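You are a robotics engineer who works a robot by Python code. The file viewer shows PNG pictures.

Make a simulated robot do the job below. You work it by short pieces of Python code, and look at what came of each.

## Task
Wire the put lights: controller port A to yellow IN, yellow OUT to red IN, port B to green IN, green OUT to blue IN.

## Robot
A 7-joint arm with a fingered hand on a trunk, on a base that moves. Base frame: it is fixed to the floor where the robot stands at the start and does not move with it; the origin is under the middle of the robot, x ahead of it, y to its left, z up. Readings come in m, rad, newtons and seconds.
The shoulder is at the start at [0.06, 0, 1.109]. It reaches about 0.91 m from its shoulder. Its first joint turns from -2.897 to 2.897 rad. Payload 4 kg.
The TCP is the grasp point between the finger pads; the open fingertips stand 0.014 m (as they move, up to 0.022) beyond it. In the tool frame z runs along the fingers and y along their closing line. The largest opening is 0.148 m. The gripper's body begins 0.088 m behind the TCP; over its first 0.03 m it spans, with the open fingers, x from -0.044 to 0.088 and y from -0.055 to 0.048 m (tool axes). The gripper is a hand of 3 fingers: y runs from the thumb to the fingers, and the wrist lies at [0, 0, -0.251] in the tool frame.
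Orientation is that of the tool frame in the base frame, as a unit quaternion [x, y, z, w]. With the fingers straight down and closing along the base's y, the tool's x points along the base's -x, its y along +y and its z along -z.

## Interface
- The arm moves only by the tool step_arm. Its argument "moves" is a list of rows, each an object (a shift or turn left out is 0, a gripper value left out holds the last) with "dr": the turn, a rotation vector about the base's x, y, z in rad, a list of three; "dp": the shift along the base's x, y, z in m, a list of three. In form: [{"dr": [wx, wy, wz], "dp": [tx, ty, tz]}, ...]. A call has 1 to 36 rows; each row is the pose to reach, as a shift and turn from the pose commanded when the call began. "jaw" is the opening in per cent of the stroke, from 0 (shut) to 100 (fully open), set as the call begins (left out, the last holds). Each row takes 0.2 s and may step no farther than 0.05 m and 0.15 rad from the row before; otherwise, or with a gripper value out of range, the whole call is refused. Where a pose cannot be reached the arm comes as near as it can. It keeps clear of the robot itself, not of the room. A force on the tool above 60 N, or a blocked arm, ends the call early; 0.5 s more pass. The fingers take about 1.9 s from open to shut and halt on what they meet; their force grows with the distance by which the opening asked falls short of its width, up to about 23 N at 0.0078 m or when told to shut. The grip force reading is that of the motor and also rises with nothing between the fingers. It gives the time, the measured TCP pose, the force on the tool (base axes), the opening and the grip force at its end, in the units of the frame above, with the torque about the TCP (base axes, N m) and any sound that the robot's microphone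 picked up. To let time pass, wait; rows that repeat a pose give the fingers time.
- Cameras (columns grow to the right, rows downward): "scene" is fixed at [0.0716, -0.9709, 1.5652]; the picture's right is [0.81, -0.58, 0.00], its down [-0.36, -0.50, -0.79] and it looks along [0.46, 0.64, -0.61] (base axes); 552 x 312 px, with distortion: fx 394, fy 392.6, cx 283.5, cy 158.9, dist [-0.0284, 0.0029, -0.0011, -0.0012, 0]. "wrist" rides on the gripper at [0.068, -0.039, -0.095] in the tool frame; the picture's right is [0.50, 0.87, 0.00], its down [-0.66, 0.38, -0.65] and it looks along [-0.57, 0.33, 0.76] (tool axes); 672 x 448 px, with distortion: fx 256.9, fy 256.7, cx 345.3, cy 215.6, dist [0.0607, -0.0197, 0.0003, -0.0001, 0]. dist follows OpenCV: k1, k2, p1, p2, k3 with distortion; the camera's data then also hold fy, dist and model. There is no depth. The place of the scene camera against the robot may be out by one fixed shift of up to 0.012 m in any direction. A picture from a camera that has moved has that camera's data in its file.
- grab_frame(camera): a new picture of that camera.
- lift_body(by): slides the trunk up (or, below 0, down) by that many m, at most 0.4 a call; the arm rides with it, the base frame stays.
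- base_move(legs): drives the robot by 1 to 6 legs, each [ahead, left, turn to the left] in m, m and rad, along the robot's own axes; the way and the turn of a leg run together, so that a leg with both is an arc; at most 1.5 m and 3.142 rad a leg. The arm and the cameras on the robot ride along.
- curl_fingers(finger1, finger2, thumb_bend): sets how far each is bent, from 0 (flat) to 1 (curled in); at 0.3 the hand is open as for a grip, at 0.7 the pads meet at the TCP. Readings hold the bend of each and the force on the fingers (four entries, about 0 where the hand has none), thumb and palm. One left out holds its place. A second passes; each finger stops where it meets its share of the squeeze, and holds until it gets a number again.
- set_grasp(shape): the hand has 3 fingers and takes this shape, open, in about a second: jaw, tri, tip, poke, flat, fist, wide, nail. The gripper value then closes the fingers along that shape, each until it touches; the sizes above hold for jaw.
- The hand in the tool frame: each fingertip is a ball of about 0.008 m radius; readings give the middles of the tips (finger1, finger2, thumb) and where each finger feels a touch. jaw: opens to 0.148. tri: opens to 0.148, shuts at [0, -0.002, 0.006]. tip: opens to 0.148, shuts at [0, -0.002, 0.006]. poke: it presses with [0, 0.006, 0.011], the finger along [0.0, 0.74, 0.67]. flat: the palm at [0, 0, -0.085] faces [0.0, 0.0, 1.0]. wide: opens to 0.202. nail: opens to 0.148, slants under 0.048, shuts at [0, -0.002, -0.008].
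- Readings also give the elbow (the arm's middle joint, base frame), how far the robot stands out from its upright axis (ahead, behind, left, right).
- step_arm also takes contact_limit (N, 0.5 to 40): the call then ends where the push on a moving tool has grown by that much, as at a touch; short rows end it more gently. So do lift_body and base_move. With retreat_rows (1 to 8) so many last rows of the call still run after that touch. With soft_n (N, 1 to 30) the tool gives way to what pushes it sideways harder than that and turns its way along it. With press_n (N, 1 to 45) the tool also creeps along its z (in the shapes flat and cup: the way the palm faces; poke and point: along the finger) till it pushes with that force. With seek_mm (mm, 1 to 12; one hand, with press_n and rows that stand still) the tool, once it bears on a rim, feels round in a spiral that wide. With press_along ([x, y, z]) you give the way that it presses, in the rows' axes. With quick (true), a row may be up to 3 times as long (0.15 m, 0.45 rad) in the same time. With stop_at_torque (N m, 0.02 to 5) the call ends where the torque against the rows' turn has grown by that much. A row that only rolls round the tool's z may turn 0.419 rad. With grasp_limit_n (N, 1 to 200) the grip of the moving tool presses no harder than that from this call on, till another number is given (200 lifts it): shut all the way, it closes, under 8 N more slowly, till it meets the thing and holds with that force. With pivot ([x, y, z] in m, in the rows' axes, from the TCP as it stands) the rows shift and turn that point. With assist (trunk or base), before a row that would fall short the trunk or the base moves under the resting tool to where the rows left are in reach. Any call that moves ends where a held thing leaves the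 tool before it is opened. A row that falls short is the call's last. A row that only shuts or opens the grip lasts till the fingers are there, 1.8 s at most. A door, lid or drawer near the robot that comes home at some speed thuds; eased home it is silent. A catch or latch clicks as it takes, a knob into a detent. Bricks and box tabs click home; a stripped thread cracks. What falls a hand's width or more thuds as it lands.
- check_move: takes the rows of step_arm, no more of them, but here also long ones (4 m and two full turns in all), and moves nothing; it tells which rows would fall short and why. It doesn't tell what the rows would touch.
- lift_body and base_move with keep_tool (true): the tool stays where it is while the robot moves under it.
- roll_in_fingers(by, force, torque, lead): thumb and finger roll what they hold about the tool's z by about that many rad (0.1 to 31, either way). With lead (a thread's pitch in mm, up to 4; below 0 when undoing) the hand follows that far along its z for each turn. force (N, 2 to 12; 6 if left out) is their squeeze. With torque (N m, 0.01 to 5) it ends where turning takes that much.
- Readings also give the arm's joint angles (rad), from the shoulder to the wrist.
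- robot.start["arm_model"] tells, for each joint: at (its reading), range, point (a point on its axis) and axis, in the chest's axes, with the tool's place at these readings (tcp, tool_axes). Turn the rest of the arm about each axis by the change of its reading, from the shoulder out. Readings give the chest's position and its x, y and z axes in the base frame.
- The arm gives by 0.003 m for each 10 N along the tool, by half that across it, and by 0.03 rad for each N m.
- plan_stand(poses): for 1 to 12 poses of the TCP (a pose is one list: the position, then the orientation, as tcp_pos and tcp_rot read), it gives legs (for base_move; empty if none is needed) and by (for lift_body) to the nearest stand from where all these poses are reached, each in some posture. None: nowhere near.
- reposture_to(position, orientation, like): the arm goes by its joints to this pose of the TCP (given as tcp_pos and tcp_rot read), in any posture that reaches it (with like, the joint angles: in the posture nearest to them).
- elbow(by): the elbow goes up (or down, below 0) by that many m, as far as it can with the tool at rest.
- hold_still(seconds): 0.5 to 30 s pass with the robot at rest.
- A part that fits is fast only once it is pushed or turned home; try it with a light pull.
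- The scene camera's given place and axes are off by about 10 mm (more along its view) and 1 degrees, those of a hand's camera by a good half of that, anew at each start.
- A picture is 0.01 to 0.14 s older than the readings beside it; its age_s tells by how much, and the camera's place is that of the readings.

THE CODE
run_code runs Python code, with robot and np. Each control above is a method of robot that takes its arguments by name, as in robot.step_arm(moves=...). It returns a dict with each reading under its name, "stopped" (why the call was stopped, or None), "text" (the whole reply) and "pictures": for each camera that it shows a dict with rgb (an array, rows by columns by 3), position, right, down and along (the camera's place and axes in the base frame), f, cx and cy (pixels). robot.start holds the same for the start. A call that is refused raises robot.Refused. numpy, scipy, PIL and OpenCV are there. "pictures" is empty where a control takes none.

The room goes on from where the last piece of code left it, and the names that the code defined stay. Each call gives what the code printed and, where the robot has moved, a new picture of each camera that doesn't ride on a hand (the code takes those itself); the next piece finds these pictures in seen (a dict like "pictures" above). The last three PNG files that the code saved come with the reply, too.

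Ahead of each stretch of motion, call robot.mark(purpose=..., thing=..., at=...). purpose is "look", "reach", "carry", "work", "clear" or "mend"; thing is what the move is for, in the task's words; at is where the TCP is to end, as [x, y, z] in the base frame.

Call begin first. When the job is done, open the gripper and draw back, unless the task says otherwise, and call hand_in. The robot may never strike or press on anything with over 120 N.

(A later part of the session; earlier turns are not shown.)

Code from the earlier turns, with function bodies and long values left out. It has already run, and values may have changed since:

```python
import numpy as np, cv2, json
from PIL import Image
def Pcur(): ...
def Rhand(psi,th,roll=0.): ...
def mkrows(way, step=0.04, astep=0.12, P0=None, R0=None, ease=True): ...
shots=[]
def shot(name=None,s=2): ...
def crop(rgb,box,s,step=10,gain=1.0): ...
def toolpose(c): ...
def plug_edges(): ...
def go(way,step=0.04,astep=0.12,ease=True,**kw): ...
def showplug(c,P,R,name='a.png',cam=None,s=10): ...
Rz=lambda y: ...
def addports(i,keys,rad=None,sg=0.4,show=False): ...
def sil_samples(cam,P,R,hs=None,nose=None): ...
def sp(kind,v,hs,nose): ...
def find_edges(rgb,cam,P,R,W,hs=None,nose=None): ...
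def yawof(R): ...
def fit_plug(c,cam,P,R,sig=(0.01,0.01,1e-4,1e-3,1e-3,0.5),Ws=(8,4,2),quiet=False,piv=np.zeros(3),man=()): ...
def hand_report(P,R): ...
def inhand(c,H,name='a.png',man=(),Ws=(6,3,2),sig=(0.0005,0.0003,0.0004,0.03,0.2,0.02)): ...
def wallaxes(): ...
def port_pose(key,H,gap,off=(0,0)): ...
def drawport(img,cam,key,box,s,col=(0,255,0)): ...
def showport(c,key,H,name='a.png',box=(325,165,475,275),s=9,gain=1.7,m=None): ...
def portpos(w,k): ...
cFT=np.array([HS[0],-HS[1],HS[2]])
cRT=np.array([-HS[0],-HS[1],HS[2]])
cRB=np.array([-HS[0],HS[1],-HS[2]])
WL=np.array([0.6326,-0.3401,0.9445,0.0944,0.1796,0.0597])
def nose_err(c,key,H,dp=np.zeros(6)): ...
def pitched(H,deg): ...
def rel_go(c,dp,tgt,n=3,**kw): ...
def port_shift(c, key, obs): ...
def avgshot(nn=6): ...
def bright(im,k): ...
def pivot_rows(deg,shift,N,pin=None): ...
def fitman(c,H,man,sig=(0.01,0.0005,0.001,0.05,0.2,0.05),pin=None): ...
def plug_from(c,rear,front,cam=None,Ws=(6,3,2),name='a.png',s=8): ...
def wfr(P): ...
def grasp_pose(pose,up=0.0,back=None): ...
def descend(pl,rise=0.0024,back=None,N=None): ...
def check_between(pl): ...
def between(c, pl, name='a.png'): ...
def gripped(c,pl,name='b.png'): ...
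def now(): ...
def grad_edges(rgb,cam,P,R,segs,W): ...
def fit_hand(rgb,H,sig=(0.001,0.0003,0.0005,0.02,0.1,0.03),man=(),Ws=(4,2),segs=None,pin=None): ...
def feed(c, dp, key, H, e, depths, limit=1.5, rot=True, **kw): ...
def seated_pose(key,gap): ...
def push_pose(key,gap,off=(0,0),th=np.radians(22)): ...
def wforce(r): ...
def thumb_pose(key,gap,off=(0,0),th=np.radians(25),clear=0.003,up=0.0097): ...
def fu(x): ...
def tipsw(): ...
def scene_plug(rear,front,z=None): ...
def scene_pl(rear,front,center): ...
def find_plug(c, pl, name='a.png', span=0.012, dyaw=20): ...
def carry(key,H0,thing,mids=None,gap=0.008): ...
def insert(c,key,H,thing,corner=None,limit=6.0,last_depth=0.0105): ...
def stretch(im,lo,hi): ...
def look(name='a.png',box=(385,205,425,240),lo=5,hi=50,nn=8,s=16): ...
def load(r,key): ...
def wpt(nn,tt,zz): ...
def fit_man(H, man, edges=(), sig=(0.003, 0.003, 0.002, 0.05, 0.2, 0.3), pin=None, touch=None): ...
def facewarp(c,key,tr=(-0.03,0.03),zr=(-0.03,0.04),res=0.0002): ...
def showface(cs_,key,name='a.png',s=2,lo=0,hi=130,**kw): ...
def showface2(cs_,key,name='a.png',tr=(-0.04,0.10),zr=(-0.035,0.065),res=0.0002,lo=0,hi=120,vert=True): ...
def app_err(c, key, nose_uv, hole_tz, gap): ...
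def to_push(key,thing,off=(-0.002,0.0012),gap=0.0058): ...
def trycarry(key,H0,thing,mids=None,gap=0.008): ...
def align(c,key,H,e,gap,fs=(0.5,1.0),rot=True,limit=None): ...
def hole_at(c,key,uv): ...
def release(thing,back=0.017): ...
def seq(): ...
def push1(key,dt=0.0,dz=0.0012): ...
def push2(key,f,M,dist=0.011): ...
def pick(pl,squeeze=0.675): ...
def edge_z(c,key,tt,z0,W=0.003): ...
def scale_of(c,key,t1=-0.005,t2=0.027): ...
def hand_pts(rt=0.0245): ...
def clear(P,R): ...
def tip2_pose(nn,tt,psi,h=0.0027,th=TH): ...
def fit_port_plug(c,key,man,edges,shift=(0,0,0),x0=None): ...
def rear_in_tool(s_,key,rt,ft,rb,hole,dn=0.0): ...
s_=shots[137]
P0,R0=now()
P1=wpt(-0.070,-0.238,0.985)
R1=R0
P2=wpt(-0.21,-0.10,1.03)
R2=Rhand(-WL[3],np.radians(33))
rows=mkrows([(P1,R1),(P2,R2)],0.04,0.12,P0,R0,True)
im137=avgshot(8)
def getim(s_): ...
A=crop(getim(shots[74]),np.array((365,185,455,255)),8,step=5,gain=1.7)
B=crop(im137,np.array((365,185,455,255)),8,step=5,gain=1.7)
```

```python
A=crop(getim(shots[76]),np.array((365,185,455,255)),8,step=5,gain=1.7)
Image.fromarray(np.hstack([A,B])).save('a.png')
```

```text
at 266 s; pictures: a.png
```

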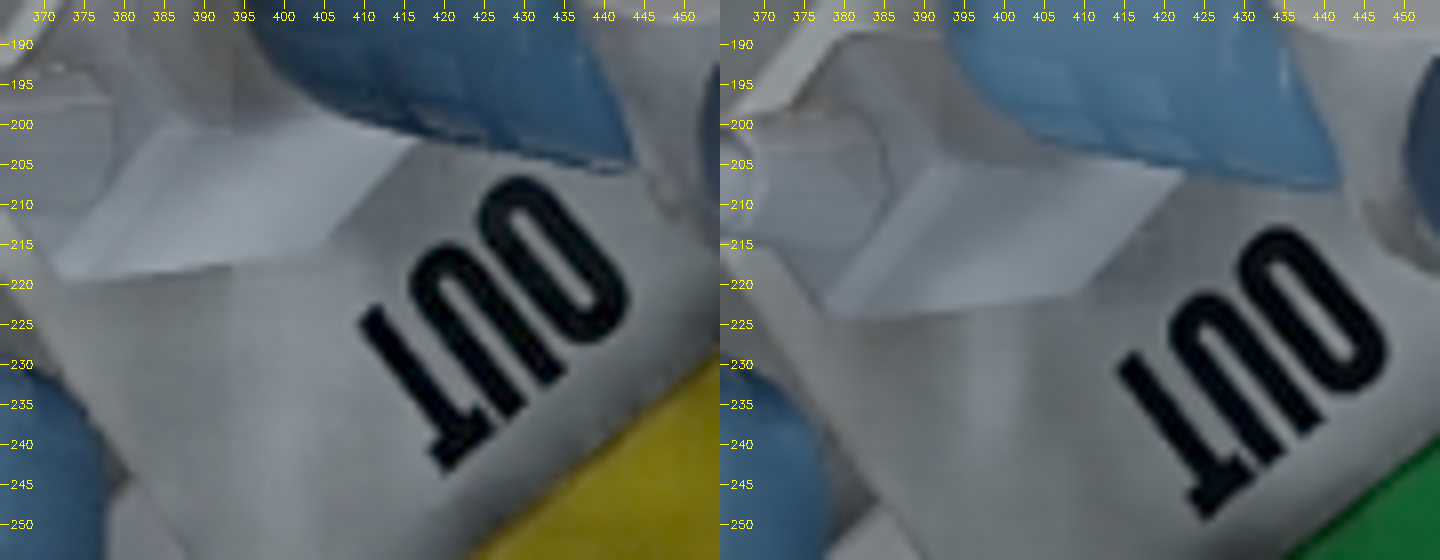

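```python
robot.mark(purpose='clear',thing='wired put lights',at=P2.tolist())
P1=wpt(-0.085,-0.236,0.995)
r=go([(P1,R0)],step=0.025,ease=False); wforce(r)
if r['stopped'] is None:
    r=go([(P2,R2)],step=0.03,jaw=100); wforce(r)
print(r['text'])
c=shot('w.png')
sc=robot.grab_frame(camera='scene')['pictures']['scene']['rgb']
Image.fromarray(sc[50:312,150:480]).resize((330*4,262*4),Image.LANCZOS).save('a.png')
```

```text
stopped: None
  clock 266.7
  tcp_pos [0.5274, -0.5368, 0.9938]
  wrist_force [-0.4, 0.5, 0.5]
  wrist_torque [0.0, 0.02, 0.02]
  finger forces [0.0, 0.0, 0.0, 0.1, 0.1, 0.0]
  fingertips [[0.0209, 0.0124, 0.0059], [-0.0213, 0.0124, 0.0048], [-0.0005, 0.0273, -0.0377]]
  joint angles [-1.868, -0.599, -2.044, 2.042, -1.112, 0.401, 0.646]
  > joints allow a turn about the tool's z of: [3.142, -3.84]
  wrist(wall frame) [-0.2039 -0.2371  1.2043] elbow [-0.4737 -0.2944  1.3772]
  rows 3 off by mm [0.3153 1.2585 0.3051] deg [-0.1119 -0.1586 -0.0903]
  force n,t,z [-0.4  0.5  0.5]
stopped: None
  clock 268.5
  tcp_pos [0.4167, -0.39, 1.0286]
  wrist_force [-0.4, -0.6, -0.9]
  wrist_torque [-0.02, -0.01, -0.02]
  finger forces [0.1, 0.0, 0.0, 0.0, 0.0, 0.0]
  fingertips [[0.0712, 0.0413, 0.0063], [-0.071, 0.0418, 0.0051], [0.0003, -0.0832, 0.0052]]
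  joint angles [-1.115, -0.218, -1.066, 2.475, -0.929, 0.3, 0.927]
  > joints allow a turn about the tool's z of: [4.189, -4.363]
  wrist(wall frame) [-0.3285 -0.1045  1.2387] elbow [-0.5715 -0.1818  1.4411]
  rows 7 off by mm [ 0.7138  0.6652 -0.4114] deg [ 0.0582 -0.1249  0.2409]
  force n,t,z [-0.3 -0.6 -0.9]
clock: 268.5
tcp_pos: [0.4167, -0.39, 1.0286]
tcp_rot: [0.708, 0.646, 0.192, 0.21]
wrist_force: [-0.4, -0.6, -0.9]
wrist_torque: [-0.02, -0.01, -0.02]
finger_gap: 0.1476
finger_force: 0.1
shape: jaw
bend: [0.3, 0.3, 0.3]
finger forces: [0.1, 0.0, 0.0, 0.0, 0.0, 0.0]
fingertips: [[0.0712, 0.0413, 0.0063], [-0.071, 0.0418, 0.0051], [0.0003, -0.0832, 0.0052]]
joint angles: [-1.115, -0.218, -1.066, 2.475, -0.929, 0.3, 0.927]
elbow: [0.0283, -0.4317, 1.4402]
joints allow a turn about the tool's z of: [4.189, -4.363]
trunk travel left (down, up): [-0.545, 0.045]
robot x, y, heading: [-0.0298, -0.3678, -0.002]
stands out: [0.507, 0.304, 0.311, 0.313]
chest position: [-0.0351, -0.3692, 1.1084]
chest axes: [[1.0, 0.0007, -0.0002], [-0.0007, 1.0, -0.0001], [0.0002, 0.0001, 1.0]]
shot 138
at 268 s; pictures: scene, w.png, a.png
```

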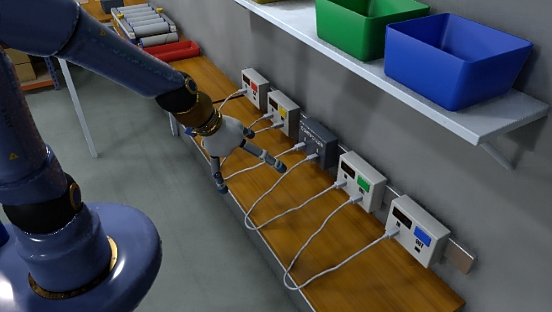

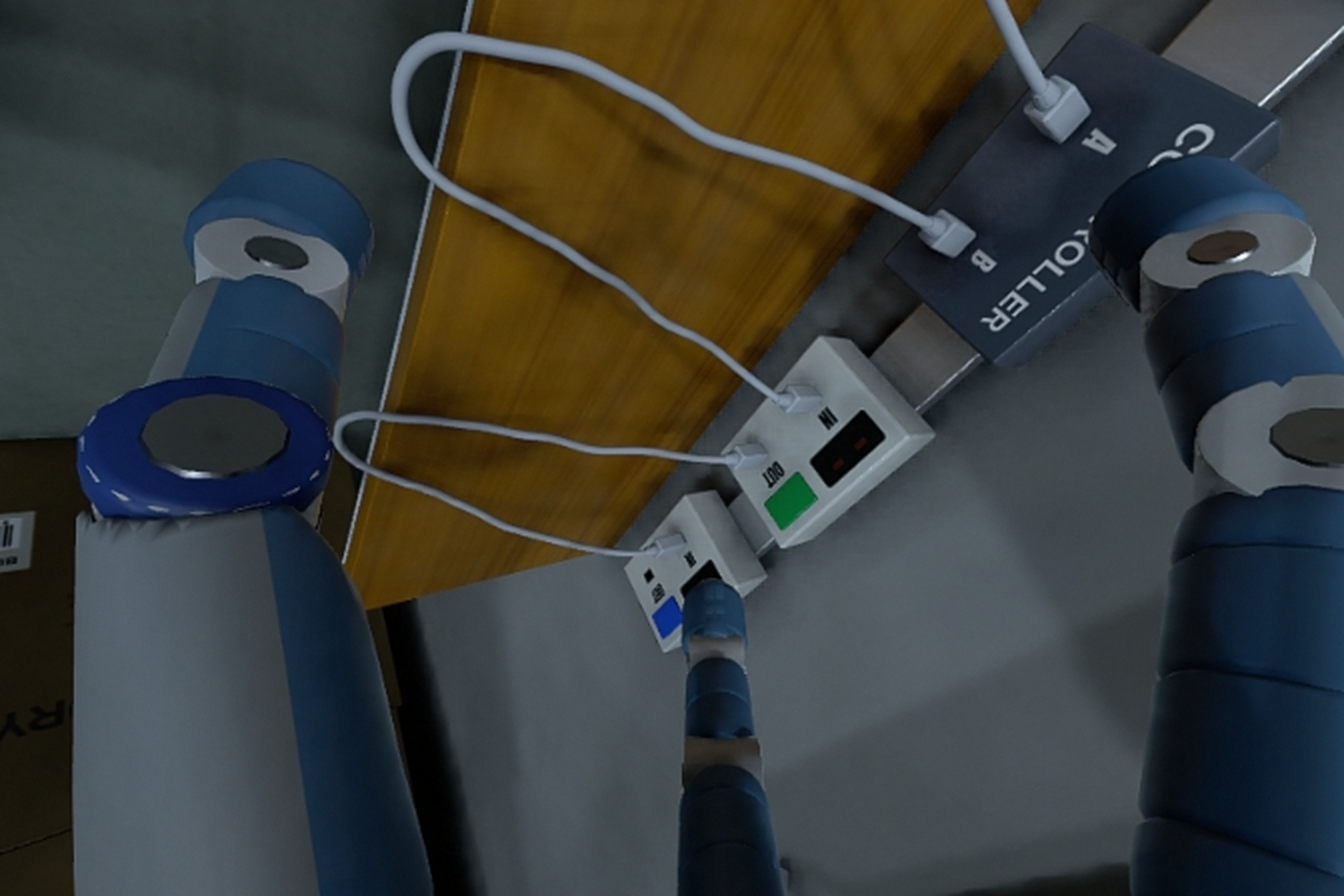

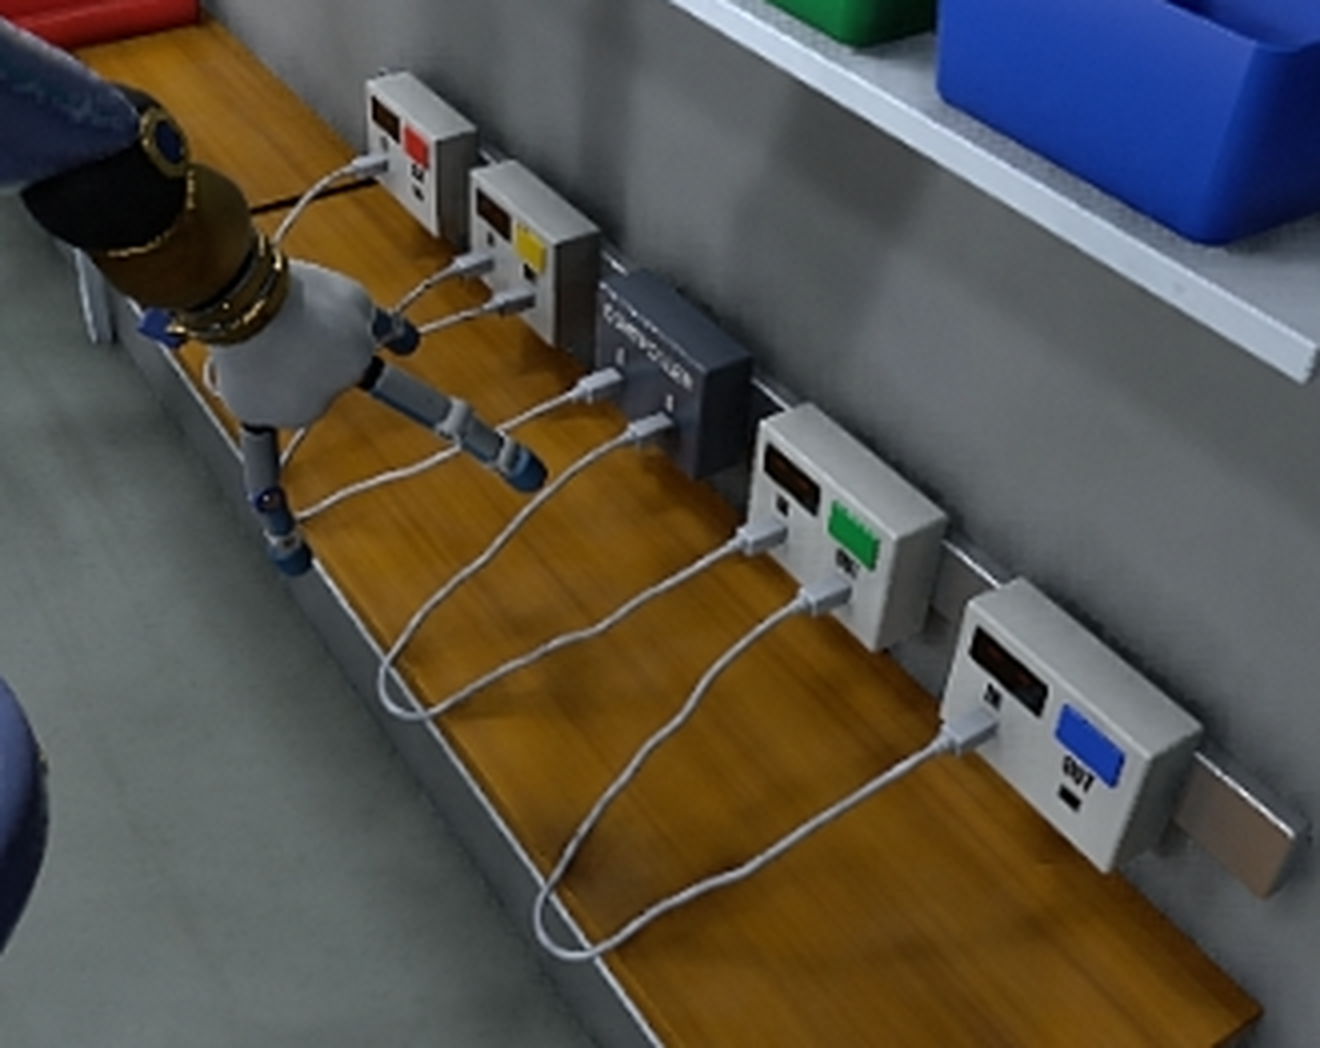

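Request:
hand_in()

```text
Handed in.
```

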